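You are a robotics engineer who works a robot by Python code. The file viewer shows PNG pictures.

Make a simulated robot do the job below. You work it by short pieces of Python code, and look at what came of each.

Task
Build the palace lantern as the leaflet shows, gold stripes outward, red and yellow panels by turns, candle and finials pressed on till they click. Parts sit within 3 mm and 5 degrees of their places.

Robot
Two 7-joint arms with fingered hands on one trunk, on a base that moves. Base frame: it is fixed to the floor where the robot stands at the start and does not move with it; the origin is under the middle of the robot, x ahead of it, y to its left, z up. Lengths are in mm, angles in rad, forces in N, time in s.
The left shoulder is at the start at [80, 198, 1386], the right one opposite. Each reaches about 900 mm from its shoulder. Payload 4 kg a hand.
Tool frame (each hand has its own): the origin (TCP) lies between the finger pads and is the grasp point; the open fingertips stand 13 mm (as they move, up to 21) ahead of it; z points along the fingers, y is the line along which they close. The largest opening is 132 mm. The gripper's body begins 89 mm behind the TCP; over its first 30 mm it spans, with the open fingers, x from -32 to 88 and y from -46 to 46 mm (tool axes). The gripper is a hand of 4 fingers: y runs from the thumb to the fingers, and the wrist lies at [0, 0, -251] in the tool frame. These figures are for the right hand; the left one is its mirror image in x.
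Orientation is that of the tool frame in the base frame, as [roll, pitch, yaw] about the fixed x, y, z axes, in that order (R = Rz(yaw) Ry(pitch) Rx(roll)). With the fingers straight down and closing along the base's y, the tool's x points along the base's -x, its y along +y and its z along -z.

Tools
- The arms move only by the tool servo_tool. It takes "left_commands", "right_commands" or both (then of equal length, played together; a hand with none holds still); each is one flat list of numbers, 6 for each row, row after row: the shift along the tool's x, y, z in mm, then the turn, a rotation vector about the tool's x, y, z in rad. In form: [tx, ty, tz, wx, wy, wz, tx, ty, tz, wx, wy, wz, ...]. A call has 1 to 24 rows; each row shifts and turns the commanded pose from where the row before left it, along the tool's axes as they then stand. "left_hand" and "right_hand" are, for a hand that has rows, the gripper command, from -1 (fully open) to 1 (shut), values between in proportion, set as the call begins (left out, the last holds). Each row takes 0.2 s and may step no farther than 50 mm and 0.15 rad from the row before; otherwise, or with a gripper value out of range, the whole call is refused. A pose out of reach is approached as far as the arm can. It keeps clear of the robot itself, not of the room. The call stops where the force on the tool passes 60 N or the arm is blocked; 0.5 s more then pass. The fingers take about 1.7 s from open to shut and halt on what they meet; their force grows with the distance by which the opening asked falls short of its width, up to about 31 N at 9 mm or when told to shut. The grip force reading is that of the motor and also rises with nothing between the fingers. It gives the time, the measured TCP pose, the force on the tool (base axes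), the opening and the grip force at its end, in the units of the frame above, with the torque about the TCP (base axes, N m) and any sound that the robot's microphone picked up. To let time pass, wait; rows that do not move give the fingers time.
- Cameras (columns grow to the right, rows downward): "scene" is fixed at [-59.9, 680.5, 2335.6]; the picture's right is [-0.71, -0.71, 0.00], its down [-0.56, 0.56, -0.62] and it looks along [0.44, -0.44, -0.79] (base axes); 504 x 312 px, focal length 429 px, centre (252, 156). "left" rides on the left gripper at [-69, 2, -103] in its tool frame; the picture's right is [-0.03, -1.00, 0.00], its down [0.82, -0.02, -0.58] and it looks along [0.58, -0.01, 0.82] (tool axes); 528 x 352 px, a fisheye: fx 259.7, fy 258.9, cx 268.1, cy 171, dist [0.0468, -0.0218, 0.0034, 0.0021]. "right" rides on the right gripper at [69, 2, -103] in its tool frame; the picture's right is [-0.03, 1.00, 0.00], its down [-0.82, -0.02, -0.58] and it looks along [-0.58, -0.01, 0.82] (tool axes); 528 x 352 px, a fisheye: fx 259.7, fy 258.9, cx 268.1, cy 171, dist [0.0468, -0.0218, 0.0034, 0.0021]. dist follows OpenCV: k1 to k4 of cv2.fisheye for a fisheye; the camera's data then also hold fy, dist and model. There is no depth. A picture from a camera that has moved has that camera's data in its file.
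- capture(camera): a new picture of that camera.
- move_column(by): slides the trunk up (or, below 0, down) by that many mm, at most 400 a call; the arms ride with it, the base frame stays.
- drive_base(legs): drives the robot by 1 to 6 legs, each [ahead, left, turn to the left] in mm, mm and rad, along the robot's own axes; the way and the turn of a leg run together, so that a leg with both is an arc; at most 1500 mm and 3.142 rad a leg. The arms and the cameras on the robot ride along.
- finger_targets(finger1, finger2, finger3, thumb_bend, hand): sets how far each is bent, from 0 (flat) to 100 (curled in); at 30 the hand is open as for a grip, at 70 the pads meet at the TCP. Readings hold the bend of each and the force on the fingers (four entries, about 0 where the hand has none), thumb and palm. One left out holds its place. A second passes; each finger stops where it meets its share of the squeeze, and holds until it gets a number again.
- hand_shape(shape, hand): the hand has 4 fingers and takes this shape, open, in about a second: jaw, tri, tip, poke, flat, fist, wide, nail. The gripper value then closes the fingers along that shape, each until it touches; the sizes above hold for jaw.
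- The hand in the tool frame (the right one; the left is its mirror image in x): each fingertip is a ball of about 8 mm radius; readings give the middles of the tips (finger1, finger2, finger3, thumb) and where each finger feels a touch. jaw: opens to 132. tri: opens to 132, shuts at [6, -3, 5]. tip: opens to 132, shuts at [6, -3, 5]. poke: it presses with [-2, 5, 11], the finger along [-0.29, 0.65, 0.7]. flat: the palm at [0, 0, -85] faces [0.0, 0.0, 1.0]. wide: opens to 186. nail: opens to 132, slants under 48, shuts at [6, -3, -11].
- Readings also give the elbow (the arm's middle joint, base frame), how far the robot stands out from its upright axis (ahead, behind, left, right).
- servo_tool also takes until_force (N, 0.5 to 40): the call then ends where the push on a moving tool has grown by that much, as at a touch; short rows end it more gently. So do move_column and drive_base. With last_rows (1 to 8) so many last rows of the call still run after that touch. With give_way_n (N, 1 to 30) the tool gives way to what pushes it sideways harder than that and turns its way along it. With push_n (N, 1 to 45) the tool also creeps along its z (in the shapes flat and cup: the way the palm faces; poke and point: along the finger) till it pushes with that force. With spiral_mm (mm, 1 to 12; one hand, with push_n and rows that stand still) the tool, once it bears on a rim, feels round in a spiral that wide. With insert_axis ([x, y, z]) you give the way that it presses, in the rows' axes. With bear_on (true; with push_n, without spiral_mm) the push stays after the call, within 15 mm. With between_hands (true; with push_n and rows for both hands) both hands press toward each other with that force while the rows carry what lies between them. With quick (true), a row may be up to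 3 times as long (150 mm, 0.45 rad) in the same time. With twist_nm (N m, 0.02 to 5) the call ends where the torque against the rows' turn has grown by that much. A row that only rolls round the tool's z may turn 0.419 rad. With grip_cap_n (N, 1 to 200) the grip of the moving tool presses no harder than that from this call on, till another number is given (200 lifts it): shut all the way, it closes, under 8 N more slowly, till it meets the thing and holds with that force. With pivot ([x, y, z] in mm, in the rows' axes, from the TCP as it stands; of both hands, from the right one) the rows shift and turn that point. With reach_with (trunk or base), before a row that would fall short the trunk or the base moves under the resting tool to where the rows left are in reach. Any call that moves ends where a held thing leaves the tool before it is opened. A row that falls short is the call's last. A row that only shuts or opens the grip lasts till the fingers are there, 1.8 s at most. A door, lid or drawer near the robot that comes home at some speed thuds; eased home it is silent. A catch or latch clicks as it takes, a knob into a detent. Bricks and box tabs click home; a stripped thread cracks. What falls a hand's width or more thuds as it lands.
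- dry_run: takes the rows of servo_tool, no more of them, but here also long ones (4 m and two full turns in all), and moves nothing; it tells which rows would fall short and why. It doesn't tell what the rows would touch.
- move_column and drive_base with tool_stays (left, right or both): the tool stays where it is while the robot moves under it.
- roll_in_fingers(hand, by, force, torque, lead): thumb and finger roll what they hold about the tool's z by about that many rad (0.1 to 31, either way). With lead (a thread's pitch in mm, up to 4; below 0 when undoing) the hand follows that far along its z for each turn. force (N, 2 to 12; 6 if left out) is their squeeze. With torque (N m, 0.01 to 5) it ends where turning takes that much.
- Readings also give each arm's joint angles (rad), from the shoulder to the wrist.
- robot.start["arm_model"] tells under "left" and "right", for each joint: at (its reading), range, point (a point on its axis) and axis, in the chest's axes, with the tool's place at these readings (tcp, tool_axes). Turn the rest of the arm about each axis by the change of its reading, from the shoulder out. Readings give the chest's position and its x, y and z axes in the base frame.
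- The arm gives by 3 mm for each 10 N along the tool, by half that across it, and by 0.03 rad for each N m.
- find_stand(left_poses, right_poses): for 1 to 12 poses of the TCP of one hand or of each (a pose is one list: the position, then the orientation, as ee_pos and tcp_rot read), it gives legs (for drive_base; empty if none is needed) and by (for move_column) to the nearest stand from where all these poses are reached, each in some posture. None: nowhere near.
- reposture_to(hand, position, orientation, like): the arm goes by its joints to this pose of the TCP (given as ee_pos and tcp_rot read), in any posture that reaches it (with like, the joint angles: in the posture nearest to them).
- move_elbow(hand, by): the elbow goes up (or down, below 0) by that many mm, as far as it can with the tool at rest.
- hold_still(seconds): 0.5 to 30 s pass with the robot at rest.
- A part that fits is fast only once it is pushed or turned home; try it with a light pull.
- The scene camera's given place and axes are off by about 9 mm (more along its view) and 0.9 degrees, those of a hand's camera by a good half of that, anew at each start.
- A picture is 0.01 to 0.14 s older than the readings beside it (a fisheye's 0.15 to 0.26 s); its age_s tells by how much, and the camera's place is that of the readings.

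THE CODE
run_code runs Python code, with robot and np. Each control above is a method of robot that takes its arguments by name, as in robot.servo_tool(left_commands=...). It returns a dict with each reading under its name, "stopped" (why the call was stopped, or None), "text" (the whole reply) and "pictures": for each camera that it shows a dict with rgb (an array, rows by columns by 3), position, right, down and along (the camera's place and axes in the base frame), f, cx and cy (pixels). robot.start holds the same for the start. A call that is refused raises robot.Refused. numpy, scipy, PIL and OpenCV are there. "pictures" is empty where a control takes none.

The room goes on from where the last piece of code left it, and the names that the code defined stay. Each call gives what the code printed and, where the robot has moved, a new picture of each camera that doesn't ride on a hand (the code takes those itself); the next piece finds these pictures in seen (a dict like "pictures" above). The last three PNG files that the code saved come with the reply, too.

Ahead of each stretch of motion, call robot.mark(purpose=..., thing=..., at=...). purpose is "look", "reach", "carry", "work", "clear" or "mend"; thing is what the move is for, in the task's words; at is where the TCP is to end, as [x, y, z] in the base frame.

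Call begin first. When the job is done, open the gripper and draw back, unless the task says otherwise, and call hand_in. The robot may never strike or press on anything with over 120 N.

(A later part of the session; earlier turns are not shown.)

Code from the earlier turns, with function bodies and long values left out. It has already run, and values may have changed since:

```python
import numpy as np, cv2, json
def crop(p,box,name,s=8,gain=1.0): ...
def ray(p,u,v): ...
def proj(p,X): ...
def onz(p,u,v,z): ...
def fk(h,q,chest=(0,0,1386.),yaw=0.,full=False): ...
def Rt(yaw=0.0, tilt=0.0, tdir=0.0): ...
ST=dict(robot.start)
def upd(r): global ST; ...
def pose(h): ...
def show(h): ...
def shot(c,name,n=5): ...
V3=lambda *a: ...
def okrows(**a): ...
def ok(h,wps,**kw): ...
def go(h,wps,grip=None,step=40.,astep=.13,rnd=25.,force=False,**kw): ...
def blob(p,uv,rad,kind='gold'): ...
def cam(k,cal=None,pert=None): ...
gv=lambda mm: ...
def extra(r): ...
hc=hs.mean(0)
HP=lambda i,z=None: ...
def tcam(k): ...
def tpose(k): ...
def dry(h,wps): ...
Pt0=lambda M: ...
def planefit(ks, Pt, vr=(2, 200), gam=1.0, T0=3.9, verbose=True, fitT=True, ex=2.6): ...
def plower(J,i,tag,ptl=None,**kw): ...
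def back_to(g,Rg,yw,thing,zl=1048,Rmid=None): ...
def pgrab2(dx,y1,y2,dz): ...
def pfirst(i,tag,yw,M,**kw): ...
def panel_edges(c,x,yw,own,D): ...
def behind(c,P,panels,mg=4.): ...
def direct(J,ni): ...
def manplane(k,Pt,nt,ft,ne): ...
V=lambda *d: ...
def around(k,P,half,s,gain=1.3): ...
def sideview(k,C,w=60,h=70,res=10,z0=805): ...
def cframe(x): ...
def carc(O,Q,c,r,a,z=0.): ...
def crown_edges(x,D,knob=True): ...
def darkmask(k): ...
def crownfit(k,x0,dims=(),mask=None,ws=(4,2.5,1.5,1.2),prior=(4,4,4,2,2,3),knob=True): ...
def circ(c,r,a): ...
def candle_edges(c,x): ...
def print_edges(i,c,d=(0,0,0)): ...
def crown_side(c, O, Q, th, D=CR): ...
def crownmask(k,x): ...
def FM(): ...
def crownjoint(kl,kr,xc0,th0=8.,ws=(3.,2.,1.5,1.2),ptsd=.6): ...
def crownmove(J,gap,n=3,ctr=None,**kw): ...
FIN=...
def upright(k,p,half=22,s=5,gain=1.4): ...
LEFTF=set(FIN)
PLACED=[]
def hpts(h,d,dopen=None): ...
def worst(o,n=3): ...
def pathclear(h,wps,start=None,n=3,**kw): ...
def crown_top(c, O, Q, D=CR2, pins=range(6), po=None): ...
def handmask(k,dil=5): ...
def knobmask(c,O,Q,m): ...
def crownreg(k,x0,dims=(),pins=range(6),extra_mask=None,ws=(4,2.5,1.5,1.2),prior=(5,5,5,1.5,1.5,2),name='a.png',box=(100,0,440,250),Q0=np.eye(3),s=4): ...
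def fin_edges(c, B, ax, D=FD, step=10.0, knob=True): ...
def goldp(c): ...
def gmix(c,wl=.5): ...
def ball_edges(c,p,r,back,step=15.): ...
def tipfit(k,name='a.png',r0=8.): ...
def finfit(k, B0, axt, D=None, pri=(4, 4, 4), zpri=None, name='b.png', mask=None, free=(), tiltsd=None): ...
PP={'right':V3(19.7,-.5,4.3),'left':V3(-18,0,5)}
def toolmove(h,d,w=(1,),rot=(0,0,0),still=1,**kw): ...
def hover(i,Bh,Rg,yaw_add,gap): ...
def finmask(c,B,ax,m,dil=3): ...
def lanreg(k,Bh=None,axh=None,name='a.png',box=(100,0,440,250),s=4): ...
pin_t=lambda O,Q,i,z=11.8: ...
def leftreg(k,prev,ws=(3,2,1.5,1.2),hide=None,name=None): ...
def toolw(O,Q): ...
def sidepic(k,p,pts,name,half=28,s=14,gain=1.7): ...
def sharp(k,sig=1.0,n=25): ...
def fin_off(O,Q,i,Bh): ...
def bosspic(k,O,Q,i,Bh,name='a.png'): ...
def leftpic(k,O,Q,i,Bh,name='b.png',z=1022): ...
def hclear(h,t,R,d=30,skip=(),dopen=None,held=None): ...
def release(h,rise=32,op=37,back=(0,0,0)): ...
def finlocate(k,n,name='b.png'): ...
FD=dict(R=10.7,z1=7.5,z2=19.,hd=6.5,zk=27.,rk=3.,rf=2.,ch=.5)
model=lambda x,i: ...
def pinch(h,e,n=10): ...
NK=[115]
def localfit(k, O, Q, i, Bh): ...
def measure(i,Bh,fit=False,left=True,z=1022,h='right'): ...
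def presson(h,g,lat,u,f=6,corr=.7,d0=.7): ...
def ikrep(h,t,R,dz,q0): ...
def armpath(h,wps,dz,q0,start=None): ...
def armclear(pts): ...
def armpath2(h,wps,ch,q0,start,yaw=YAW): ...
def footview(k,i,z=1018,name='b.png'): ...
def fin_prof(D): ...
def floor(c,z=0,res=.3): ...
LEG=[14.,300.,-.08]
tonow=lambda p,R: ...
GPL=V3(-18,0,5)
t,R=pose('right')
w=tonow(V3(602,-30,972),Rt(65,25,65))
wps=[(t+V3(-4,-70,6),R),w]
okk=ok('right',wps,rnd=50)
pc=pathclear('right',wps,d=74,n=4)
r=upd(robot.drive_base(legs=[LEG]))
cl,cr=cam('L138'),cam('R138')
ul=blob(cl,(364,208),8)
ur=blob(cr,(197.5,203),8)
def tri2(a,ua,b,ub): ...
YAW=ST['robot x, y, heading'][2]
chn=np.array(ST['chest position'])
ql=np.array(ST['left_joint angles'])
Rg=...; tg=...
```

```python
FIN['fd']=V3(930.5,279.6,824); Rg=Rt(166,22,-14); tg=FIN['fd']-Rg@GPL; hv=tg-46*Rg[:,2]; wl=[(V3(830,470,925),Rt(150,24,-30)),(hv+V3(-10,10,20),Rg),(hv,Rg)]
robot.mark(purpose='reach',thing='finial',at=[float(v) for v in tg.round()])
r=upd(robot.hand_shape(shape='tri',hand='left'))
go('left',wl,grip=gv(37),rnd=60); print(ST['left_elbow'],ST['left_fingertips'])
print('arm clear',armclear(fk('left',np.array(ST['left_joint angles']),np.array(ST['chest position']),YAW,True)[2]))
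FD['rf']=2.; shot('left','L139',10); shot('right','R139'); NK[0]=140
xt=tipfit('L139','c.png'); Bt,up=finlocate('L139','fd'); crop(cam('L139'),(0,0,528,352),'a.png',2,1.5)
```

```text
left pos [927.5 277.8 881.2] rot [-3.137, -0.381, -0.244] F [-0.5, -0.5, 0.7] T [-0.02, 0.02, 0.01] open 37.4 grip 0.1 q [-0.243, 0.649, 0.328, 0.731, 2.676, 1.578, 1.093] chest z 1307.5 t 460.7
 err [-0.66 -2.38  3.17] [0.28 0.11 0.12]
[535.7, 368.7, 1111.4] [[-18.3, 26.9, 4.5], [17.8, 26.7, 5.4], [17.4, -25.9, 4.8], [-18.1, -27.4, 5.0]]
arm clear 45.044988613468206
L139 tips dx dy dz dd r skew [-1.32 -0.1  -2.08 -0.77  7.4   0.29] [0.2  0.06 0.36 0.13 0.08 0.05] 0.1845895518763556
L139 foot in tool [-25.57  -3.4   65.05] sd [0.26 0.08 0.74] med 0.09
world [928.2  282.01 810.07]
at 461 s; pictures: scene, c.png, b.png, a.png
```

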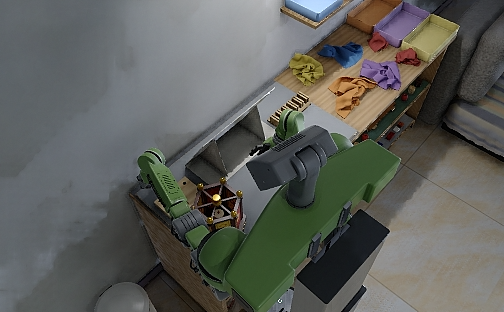

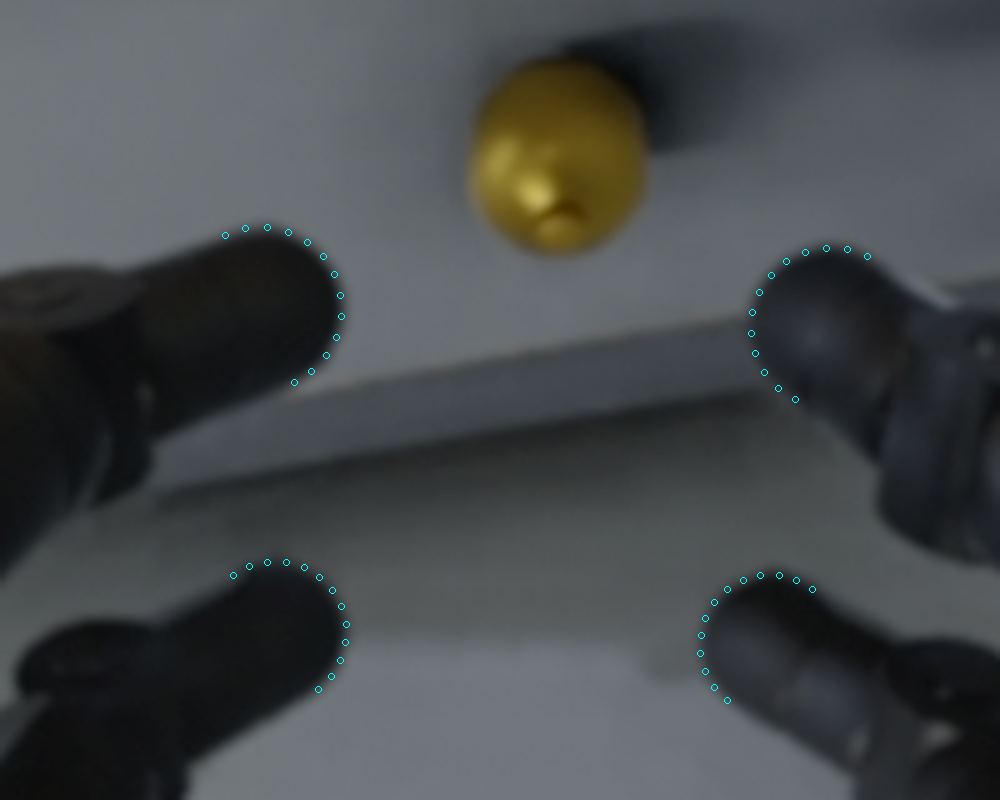

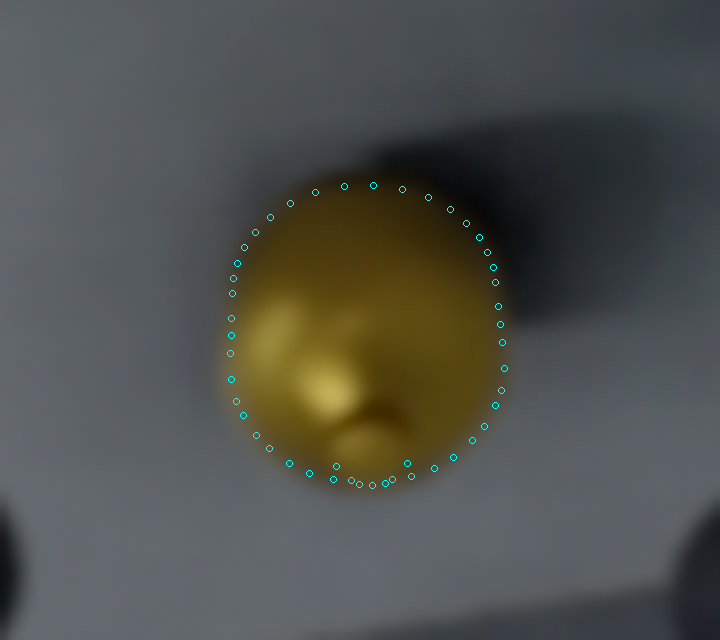

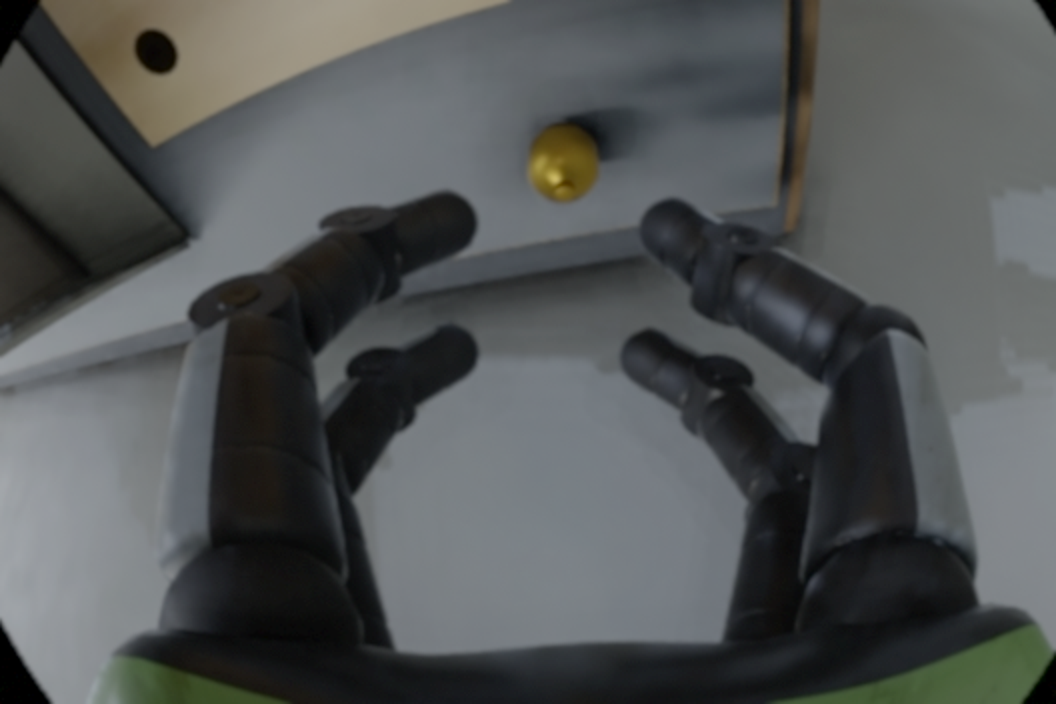

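```python
PP['left']=V3(-19.,-.4,4.7); d=Bt+14*up-PP['left']; c=cam('L139'); wl_=[onz(c,u_/2,v_/2,810).round() for u_,v_ in((450,287),(560,268),(640,256))]
d2=d+V3(-1.,0,-1.); t,R=tpose('L139'); P,Rr=hpts('left',26); W=t+R@d2+P@R.T; xm=(W[:,0]+Rr).max(); okk=okrows(left_commands=[float(v) for v in np.r_[d2,0,0,0]]); print(d,wl_,xm,okk)
if okk and xm<min(p[0] for p in wl_)-8:
    toolmove('left',d2,(2,3,3,2,1))
    shot('left','L140',10); NK[0]=141; Bt2=finfit('L140',Bt-d2,up,zpri=1.,mask=handmask('L140',1)); e=Bt2+14*up-PP['left']; print('pinch error',e); crop(cam('L140'),(140,30,410,230),'a.png',4,1.5)
```

```text
[-1.34 -3.05 47.36] [array([994., 220., 810.]), array([992., 270., 810.]), array([991., 303., 810.])] 975.0579532006393 True
left pos [945.  277.8 836.4] rot [-3.138, -0.383, -0.246] F [-0.6, 0.1, 0.5] T [0.0, 0.0, -0.01] open 37.4 grip 0.1 q [-0.236, 0.831, 0.12, 0.552, 2.775, 1.319, 1.18] chest z 1307.5 t 462.6
L140 foot in tool [-23.1    0.38  17.15] sd [0.29 0.09 0.61] med 0.11
pinch error [ 1.13  0.73 -0.54]
at 463 s; pictures: scene, b.png, a.png
```

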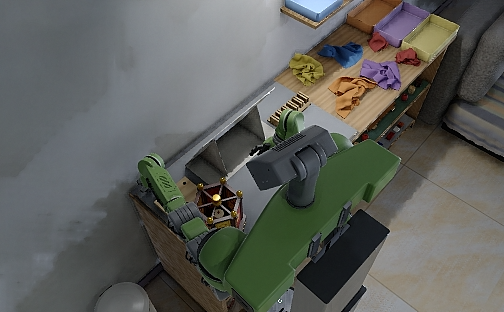

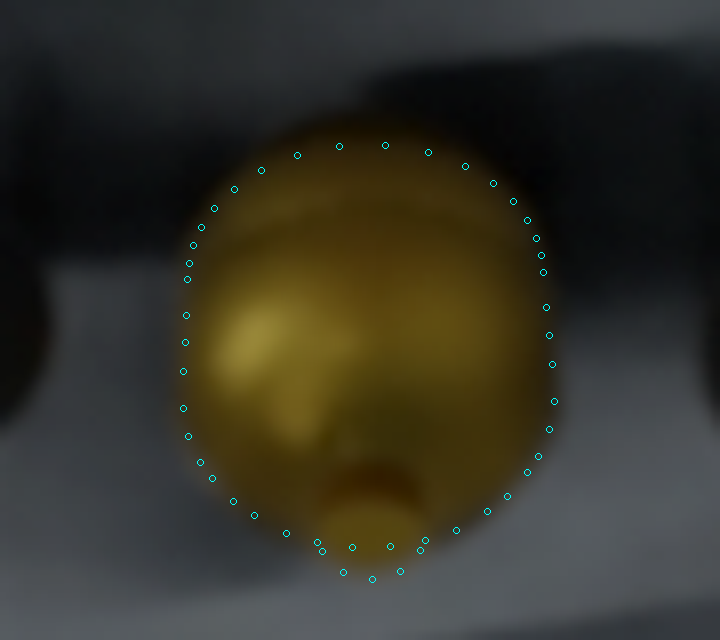

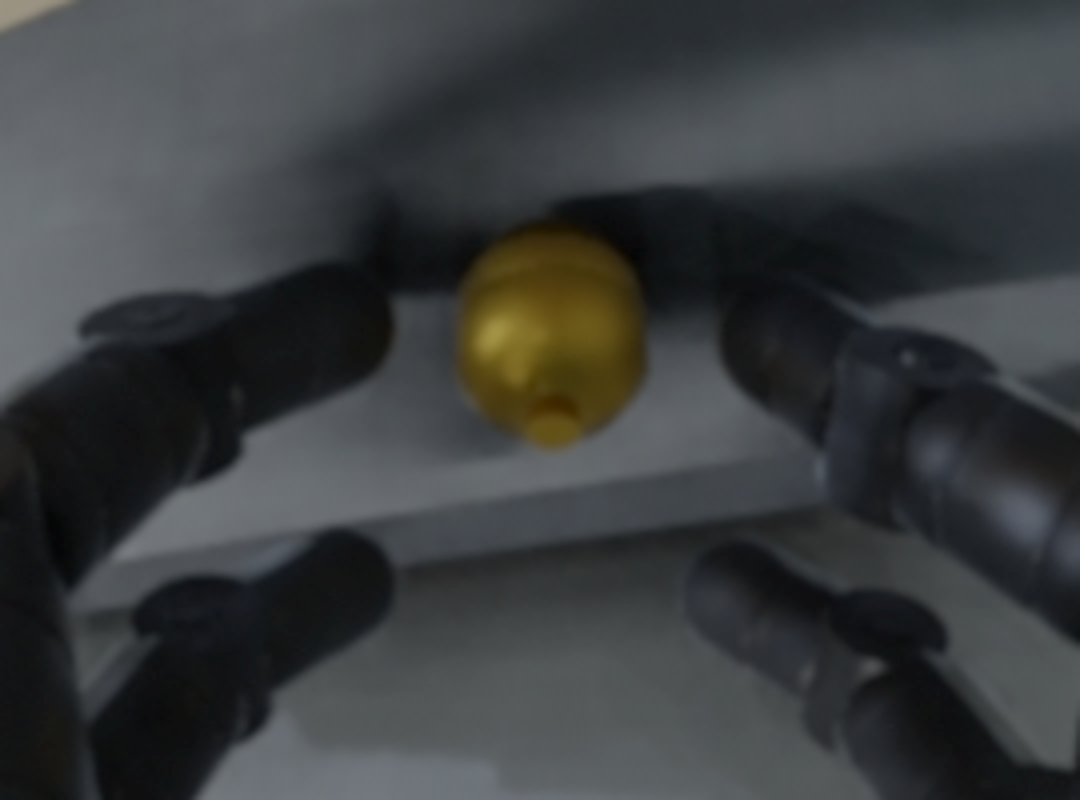

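```python
pinch('left',(.9,.6,0),n=11)
shot('left','L141',10); NK[0]=142; Bh=finfit('L141',Bt2-V3(.6,.5,-.3),up,zpri=.5,mask=handmask('L141',-2)); crop(cam('L141'),(140,30,410,230),'a.png',4,1.5)
t,R=pose('left')
for ya in(-8,-20):
    th_,Rh=hover(4,Bh,R,ya,13)
    wl=[(t+V3(-10,4,70),R),(V3(790,330,1075),Rh),(th_+V3(25,6,20),Rh),(th_+V3(0,0,12),Rh),(th_,Rh)]
    print(ya,ok('left',wl,rnd=50),dry('left',wl)[:150],pathclear('left',wl,d=16,skip=('fd',),held=(Bh+14*up)*V3(1,1,1),n=6)); q=armpath2('left',wl,np.array(ST['chest position']),np.array(ST['left_joint angles']),pose('left'),YAW)
```

```text
{'left_mean force': [0.07, -0.07, 0.12], 'right_mean force': [0.09, 0.02, -0.02]} []
left pos [944.9 277.9 836.2] rot [-3.138, -0.383, -0.246] F [0.1, 0.8, 0.0] T [-0.03, -0.06, -0.02] open 12.5 grip 14.4 q [-0.236, 0.831, 0.12, 0.553, 2.775, 1.319, 1.18] chest z 1307.5 t 465.1
[[-17.9, 14.9, 3.6], [18.5, 6.0, 4.8], [18.8, -5.1, 4.0], [-18.8, -16.1, 4.1]] [12.8, 0.1, 0.0, 0.0, 12.6, 0.1] [[-17.8, 10.4, 5.6], None, None, [-17.6, -11.3, 4.7]]
L141 foot in tool [-21.5   -0.3   17.92] sd [0.34 0.22 0.59] med 0.15
-8 True every row is in reach [('counter', 3), ('p4', 12), ('lantern', 25), ('wall', 30), ('rack', 32), ('knob', 38)]
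  maxerr 0.0 margin 0.08 (end 0.15) arm clear 43 q [-0.4  -0.49  1.38  1.5   1.98  2.71  0.41] elbow [ 352.  402. 1083.]
-20 True every row is in reach [('counter', 3), ('p4', 12), ('lantern', 25), ('wall', 30), ('rack', 32), ('p5', 40)]
  maxerr 0.0 margin 0.08 (end 0.14) arm clear 43 q [-0.34 -0.49  1.39  1.49  2.08  2.72  0.21] elbow [ 354.  406. 1084.]
at 465 s; pictures: scene, b.png, a.png
```

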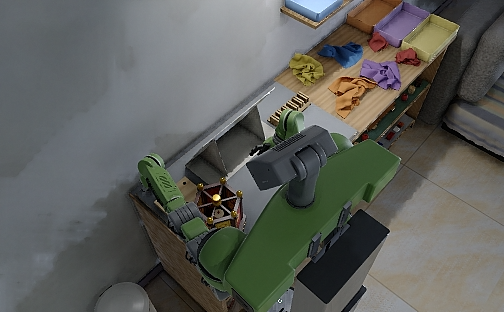

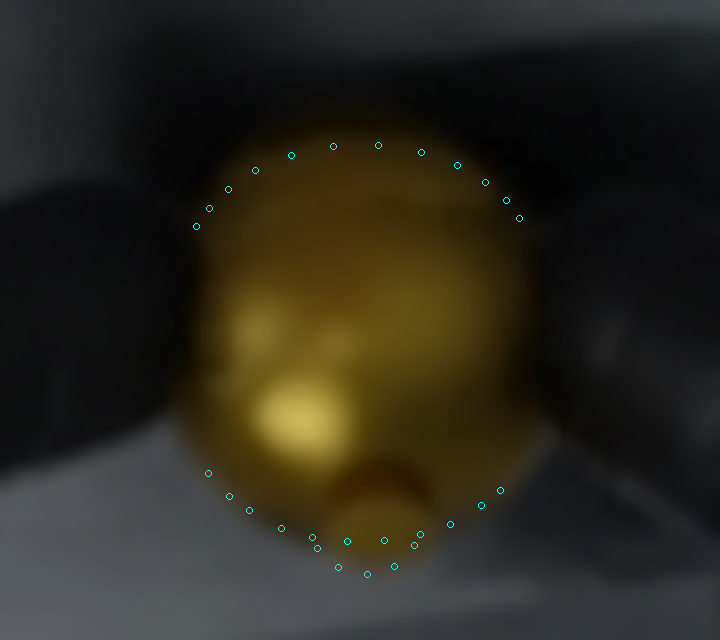

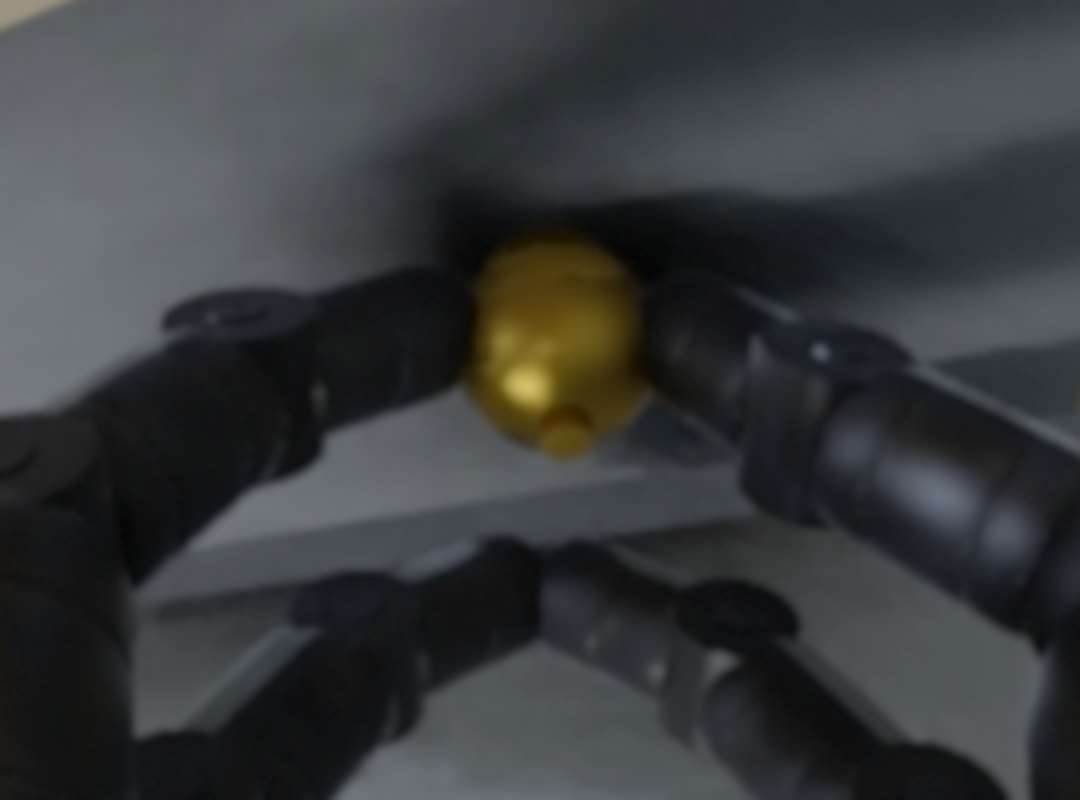

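```python
th_,Rh=hover(4,Bh,R,-8,13); th_=th_+V3(0,-1,0)
wl=[(t+V3(-10,4,70),R),(V3(790,330,1075),Rh),(th_+V3(25,6,20),Rh),(th_+V3(0,0,12),Rh),(th_,Rh)]
robot.mark(purpose='carry',thing='finial',at=[float(v) for v in (th_-V3(0,0,24)).round()])
go('left',wl,rnd=50); print(ST['left_fingertips'],ST['left_finger forces']); LEFTF.discard('fd')
FD['rf']=7.7; Bh=V3(-21.,.1,18.6)
Bh,g,lat,u=measure(4,Bh,False,left=False,h='left')
shot('right','R142',10); e_=footview('R142',4); t,R=pose('left'); print(R.T@e_,lat@(R.T@e_)); crop(cam('L142'),(100,0,440,250),'c.png',4,1.6)
```

```text
left pos [ 653.4  278.3 1049.7] rot [-3.139, -0.386, -0.386] F [-0.2, -0.2, -0.1] T [-0.03, 0.02, 0.01] open 12.5 grip 15.3 q [-0.401, -0.515, 1.393, 1.506, 2.021, 2.66, 0.463] chest z 1311.5 t 468.2
 err [-1.27  0.16 -0.45] [-0.11 -0.14 -0.04]
[[-17.9, 14.9, 3.6], [18.5, 6.0, 4.8], [18.8, -5.1, 4.0], [-18.8, -16.1, 4.1]] [12.5, 0.0, 0.0, 0.0, 12.7, 0.0]
L142 crown [-36.82  83.94  38.18  -0.57  -0.25  -0.21] sd [0.12 0.12 0.24 0.21 0.24 0.12] n 58 med 0.18 {}
local [ 0.41 -0.31] [0.08 0.18] 0.05 36
gap 13.27 lateral [-1.22  0.6  -0.51]
[ 0.91 -0.19  0.37] -1.4120281537793005
at 468 s; pictures: scene, a.png, b.png, c.png
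```

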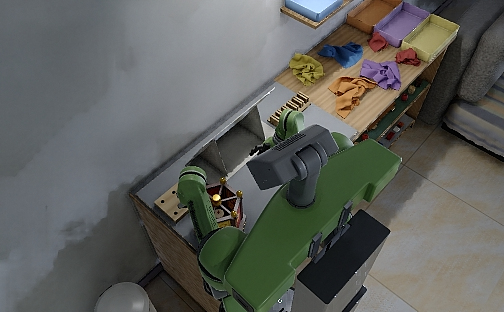

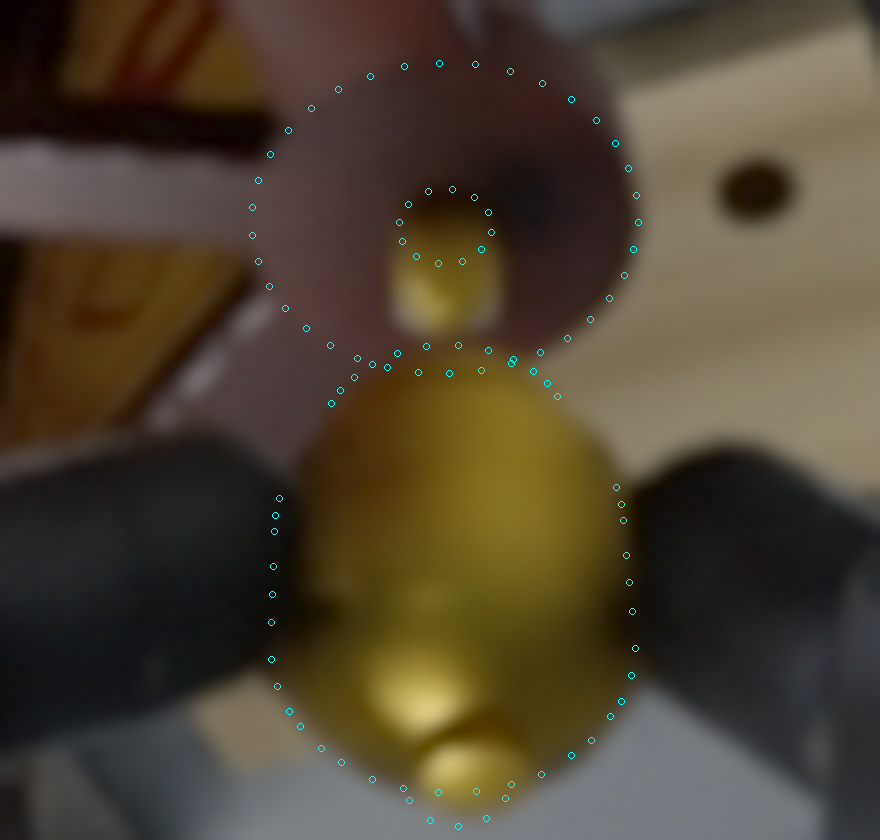

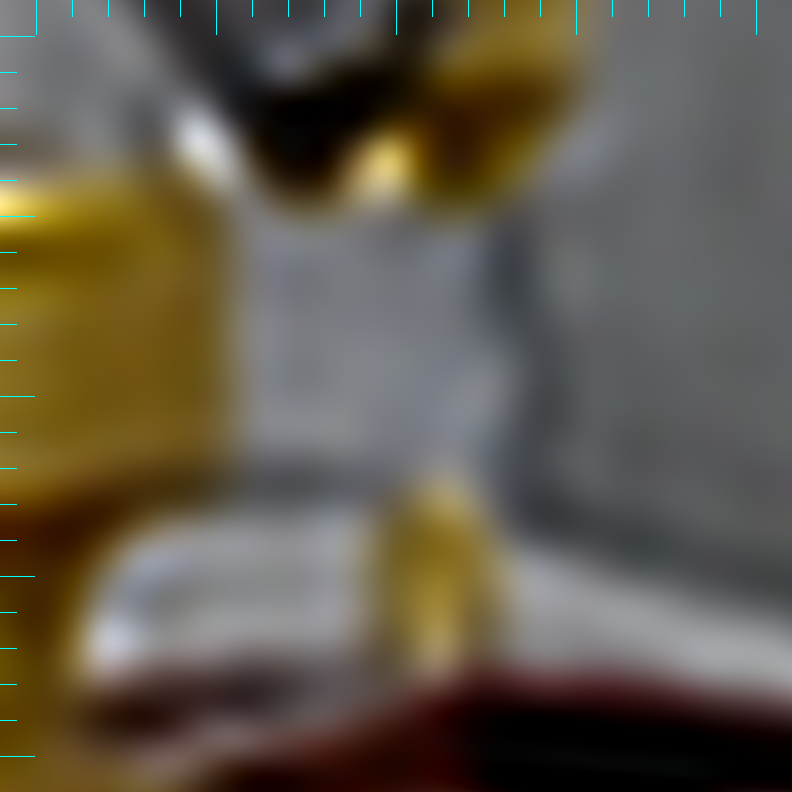

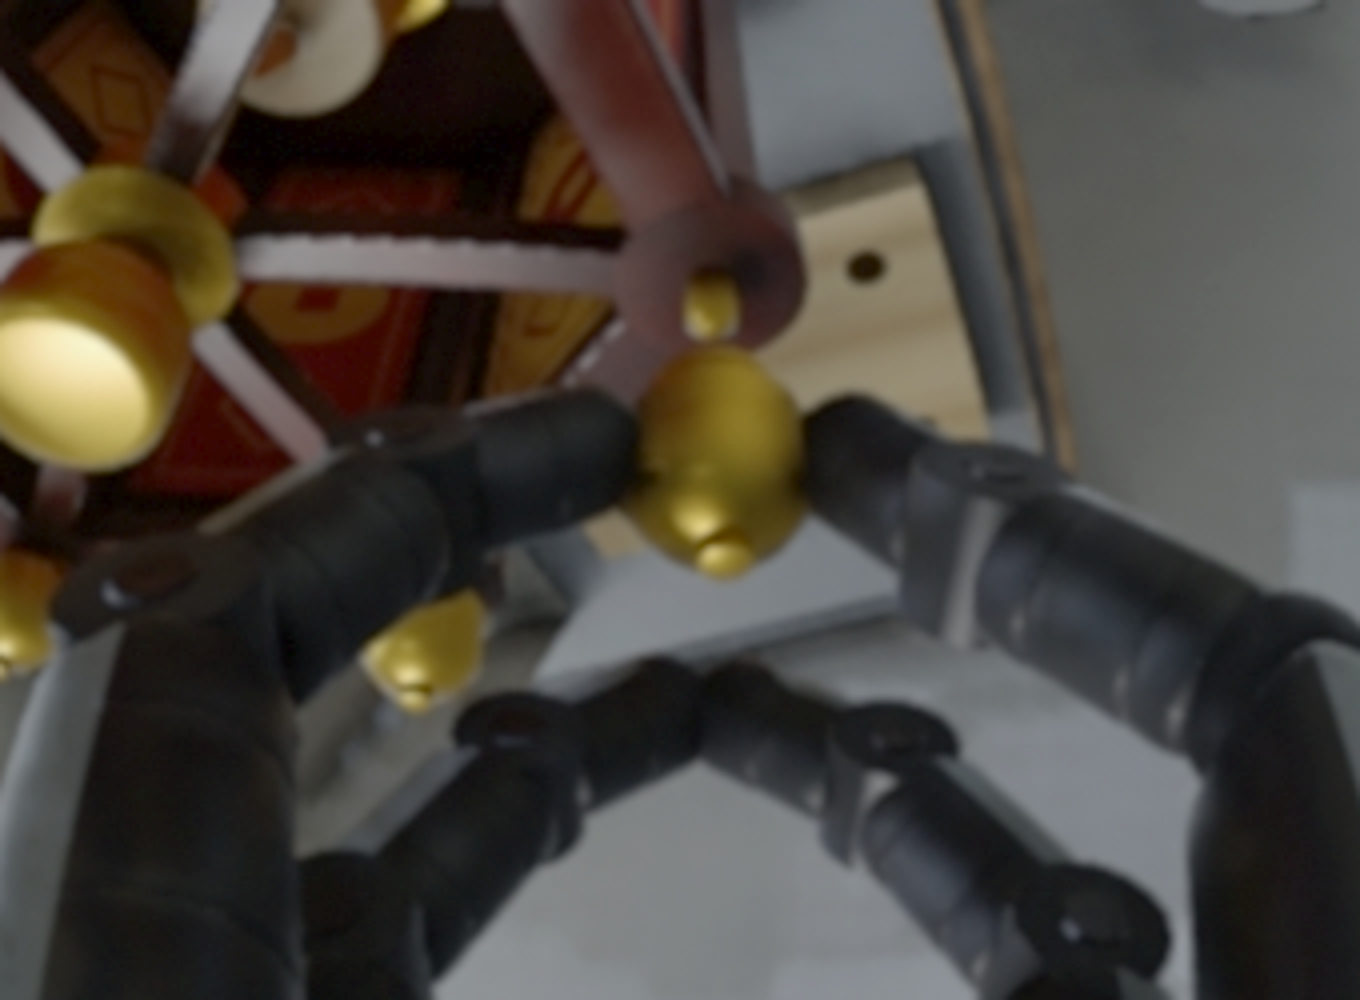

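```python
Bh=V3(-21.8,-.6,17.5); O,Q=lanreg('L142',Bh,name=None); O=localfit('L142',O,Q,4,Bh); g,lat,u=fin_off(O,Q,4,Bh); print(lat@(R.T@e_))
toolmove('left',-lat*.9-(g-3.)*u,(2,2,1))
Bh,g,lat,u=measure(4,Bh,left=False,h='left')
shot('right','R143',10); footview('R143',4); print(lat@(R.T@e_))
```

```text
L142 crown [-36.84  83.86  38.12  -0.6   -0.27  -0.23] sd [0.12 0.12 0.25 0.21 0.24 0.12] n 56 med 0.18 {}
local [ 0.47 -0.38] [0.08 0.18] 0.06 36
gap 13.99 lateral [-2.31 -0.07 -0.95]
-2.4413548804834186
left pos [ 655.6  277.4 1037.9] rot [-3.14, -0.386, -0.386] F [0.1, 0.1, 0.4] T [0.04, 0.04, 0.0] open 12.5 grip 15.2 q [-0.403, -0.494, 1.332, 1.534, 2.049, 2.627, 0.492] chest z 1311.9 t 469.1
L143 crown [-33.47  82.74  26.55  -0.26  -0.26  -0.02] sd [0.12 0.15 0.26 0.2  0.24 0.13] n 47 med 0.21 {}
local [ 0.22 -0.46] [0.11 0.17] 0.1 31
gap 1.53 lateral [-1.3   1.07 -0.54]
-1.5863813025984193
at 469 s; pictures: scene, a.png, b.png
```

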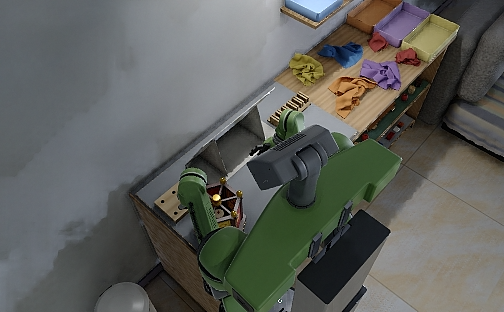

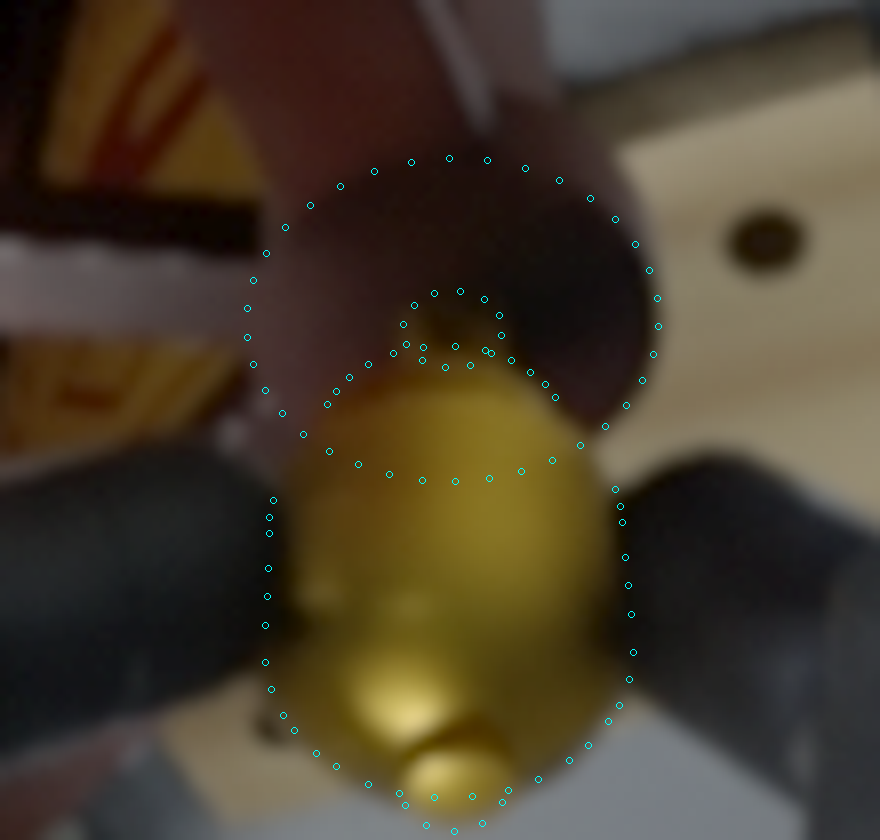

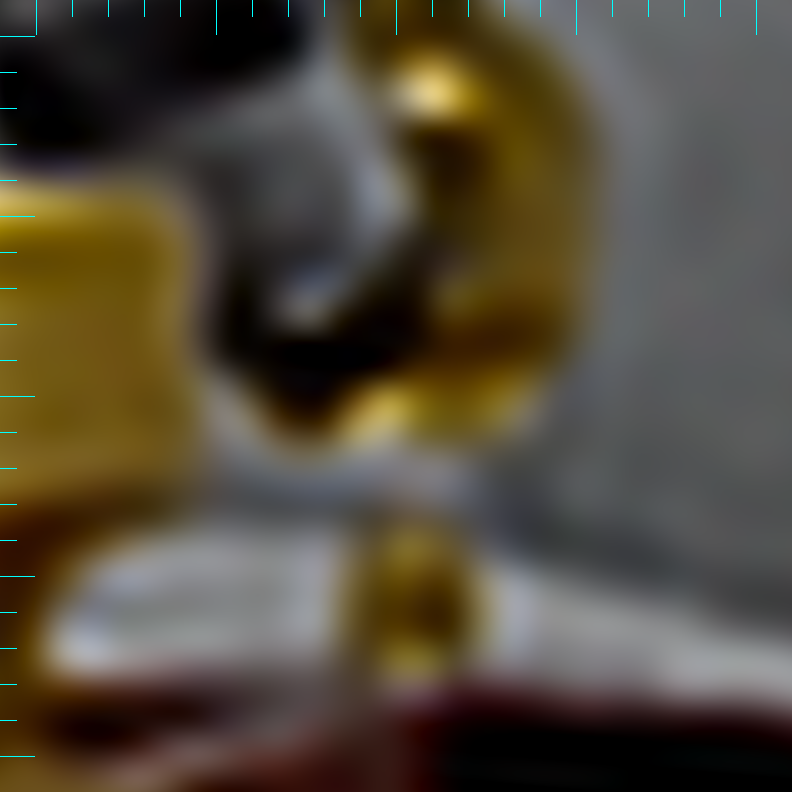

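```python
r=presson('left',g+1,lat,u,corr=.9,d0=0)
_=measure(4,Bh,left=False,h='left')
shot('right','R144',10); footview('R144',4,z=1012)
```

```text
left pos [ 656.5  278.6 1026. ] rot [-3.138, -0.383, -0.384] F [-0.3, 0.9, 1.2] T [0.04, 0.03, 0.02] open 12.5 grip 15.1 q [-0.396, -0.48, 1.269, 1.566, 2.08, 2.59, 0.517] chest z 1311.8 t 471.8
stopped in row 11 (left hand): the force on the tool changed by as much as was asked; the commanded pose now lies on the row's line, as far along as the tool got | heard: snap [13.3, 0.0, 0.0, 0.0, 13.7, 0.0]
L144 crown [-28.96  83.17  13.34  -0.12  -0.39   0.17] sd [0.12 0.2  0.33 0.19 0.21 0.12] n 42 med 0.15 {}
local [ 0.99 -0.47] [0.3  0.24] 0.03 19
gap -12.59 lateral [-0.51 -0.22 -0.21]
at 472 s; pictures: scene, a.png, b.png
```

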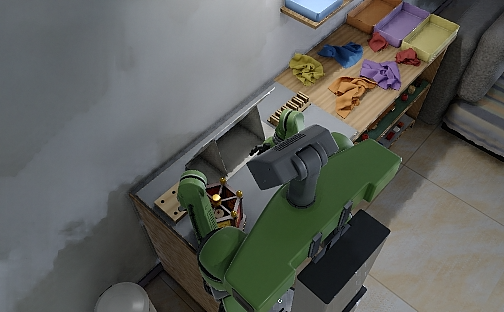

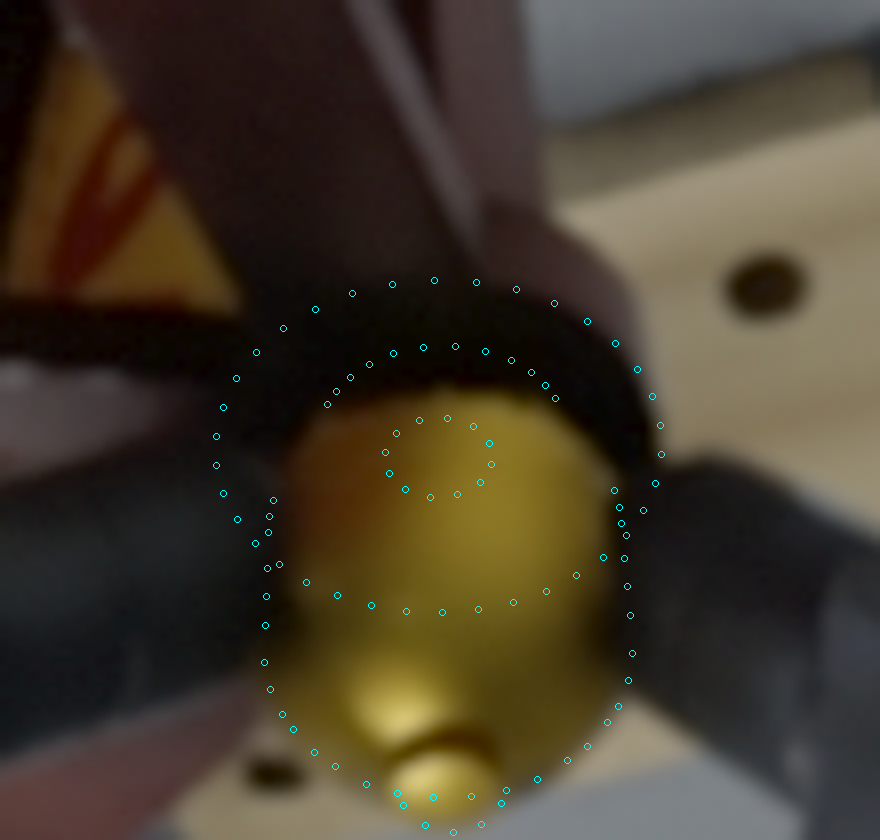

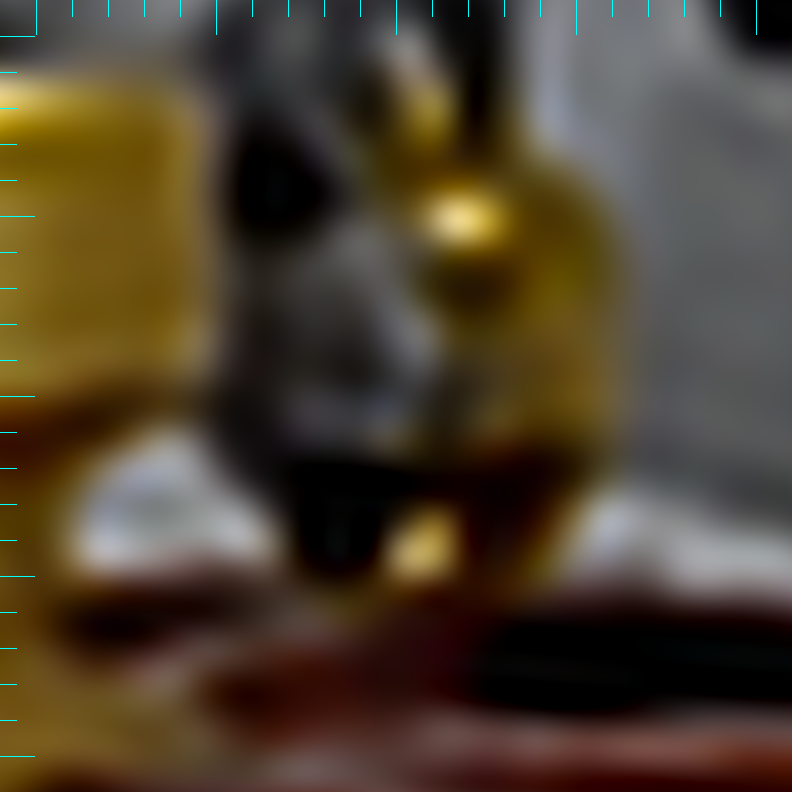

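```python
PLACED.append(4); release('left',34)
shot('left','L145',10); crop(cam('L145'),(60,0,440,260),'a.png',3,1.6)
t,R=pose('left')
for p,yw,tl in((V3(680,450,1000),-75,25),(V3(700,450,990),-90,25),(V3(680,440,980),-70,25),(V3(720,440,1000),-100,22),(V3(700,440,1020),-60,22)):
    Ro=Rt(180+yw,tl,yw); wl=[(t+V3(12,60,4),R),(p,Ro)]; print(p,yw,ok('left',wl,rnd=40),pathclear('left',wl,d=50,n=3),proj(tcam('L145'),((np.array([V3(*hc[:2],830),V3(*hc[:2],1030)])-p)@Ro)).round().tolist())
```

```text
left pos [ 656.1  277.7 1058.4] rot [-3.14, -0.383, -0.384] F [0.4, 0.4, -0.4] T [0.0, 0.01, -0.01] open 38.0 grip 0.1 q [-0.405, -0.517, 1.429, 1.47, 2.023, 2.656, 0.466] chest z 1315.9 t 474.2
[[-17.8, 27.1, 5.6], [18.8, 24.9, 4.5], [18.5, -25.8, 5.5], [-18.3, -27.1, 6.1]] [0.0, 0.0, 0.0, 0.1, 0.1, 0.1]
[ 680.  450. 1000.] -75 True [('p4', 13), ('knob', 17), ('p5', 35)] [[181.0, 137.0], [156.0, 268.0]]
[700. 450. 990.] -90 True [('p4', 13), ('knob', 17), ('p5', 35)] [[207.0, 153.0], [191.0, 282.0]]
[680. 440. 980.] -70 True [('p4', 12), ('knob', 17), ('lantern', 34)] [[165.0, 139.0], [135.0, 280.0]]
[ 720.  440. 1000.] -100 True [('p4', 13), ('knob', 17), ('p5', 35)] [[222.0, 160.0], [208.0, 286.0]]
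[ 700.  440. 1020.] -60 True [('p4', 13), ('knob', 17), ('p5', 35)] [[135.0, 111.0], [89.0, 240.0]]
at 474 s; pictures: scene, a.png
```

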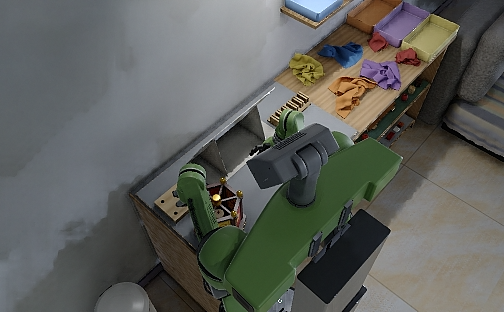

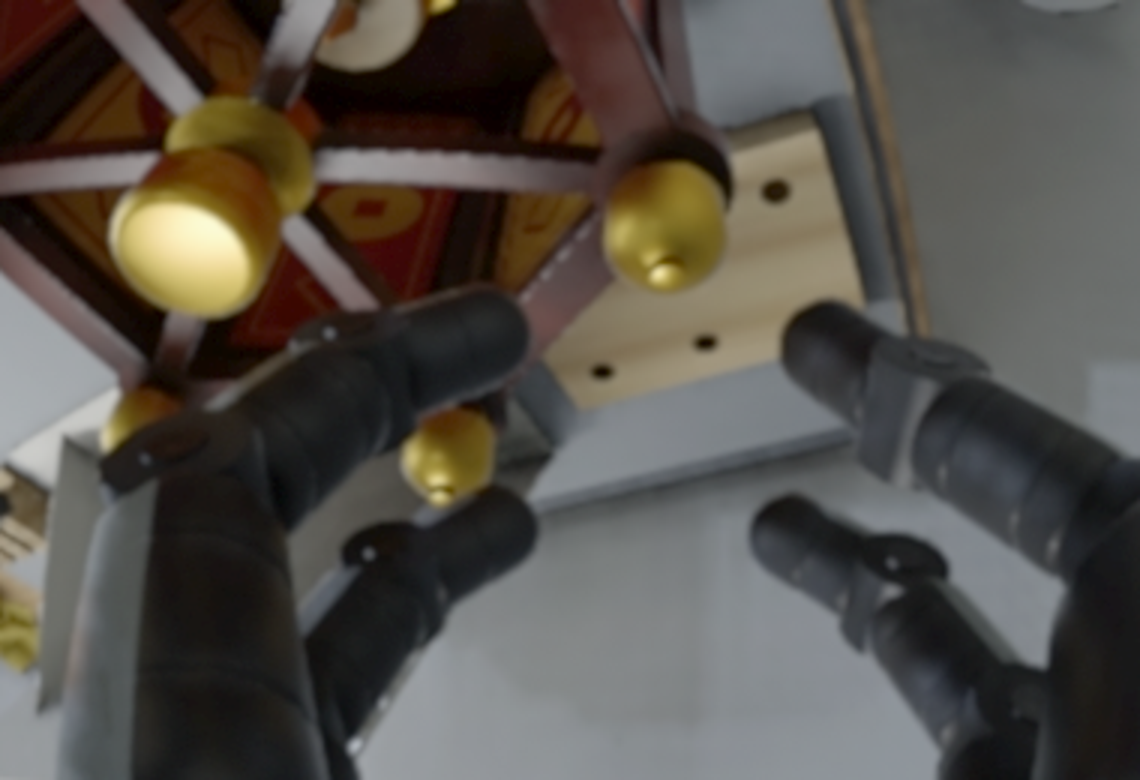

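```python
Ro=Rt(180-95,25,-95); wl=[(t+V3(18,70,8),R),(V3(700,470,1000),Ro)]
okk=ok('left',wl,rnd=40); pc=pathclear('left',wl,d=60,n=3); print(okk,pc)
if okk and pc[0][1]>=10:
    robot.mark(purpose='clear',thing='finial',at=[700,470,1000])
    go('left',wl,grip=-1,rnd=40)
    shot('left','L146',12); shot('right','R146',12)
    crop(cam(sharp('L146',.8,12)),(130,110,330,320),'a.png',5,1.6); crop(cam(sharp('R146',.8,12)),(250,80,450,320),'b.png',5,1.3)
    print(worst(hclear('left',*pose('left'),74),3),worst(hclear('right',*pose('right'),74),3))
```

```text
True [('knob', 10), ('p4', 16), ('p5', 36)]
left pos [ 699.9  470.8 1000.6] rot [-3.141, -0.437, -1.659] F [0.5, 0.3, -0.9] T [-0.02, 0.04, 0.0] open 131.3 grip 0.0 q [0.321, -0.124, 1.588, 0.445, 2.335, 2.82, -1.494] chest z 1311.8 t 477.4
 err [-0.1  0.8  0.6] [-0.04 -0.03 -0.04]
[('lantern', 153), ('p4', 156), ('p3', 171)] [('lantern', 95), ('p1', 101), ('p0', 140)]
at 477 s; pictures: scene, a.png, b.png
```

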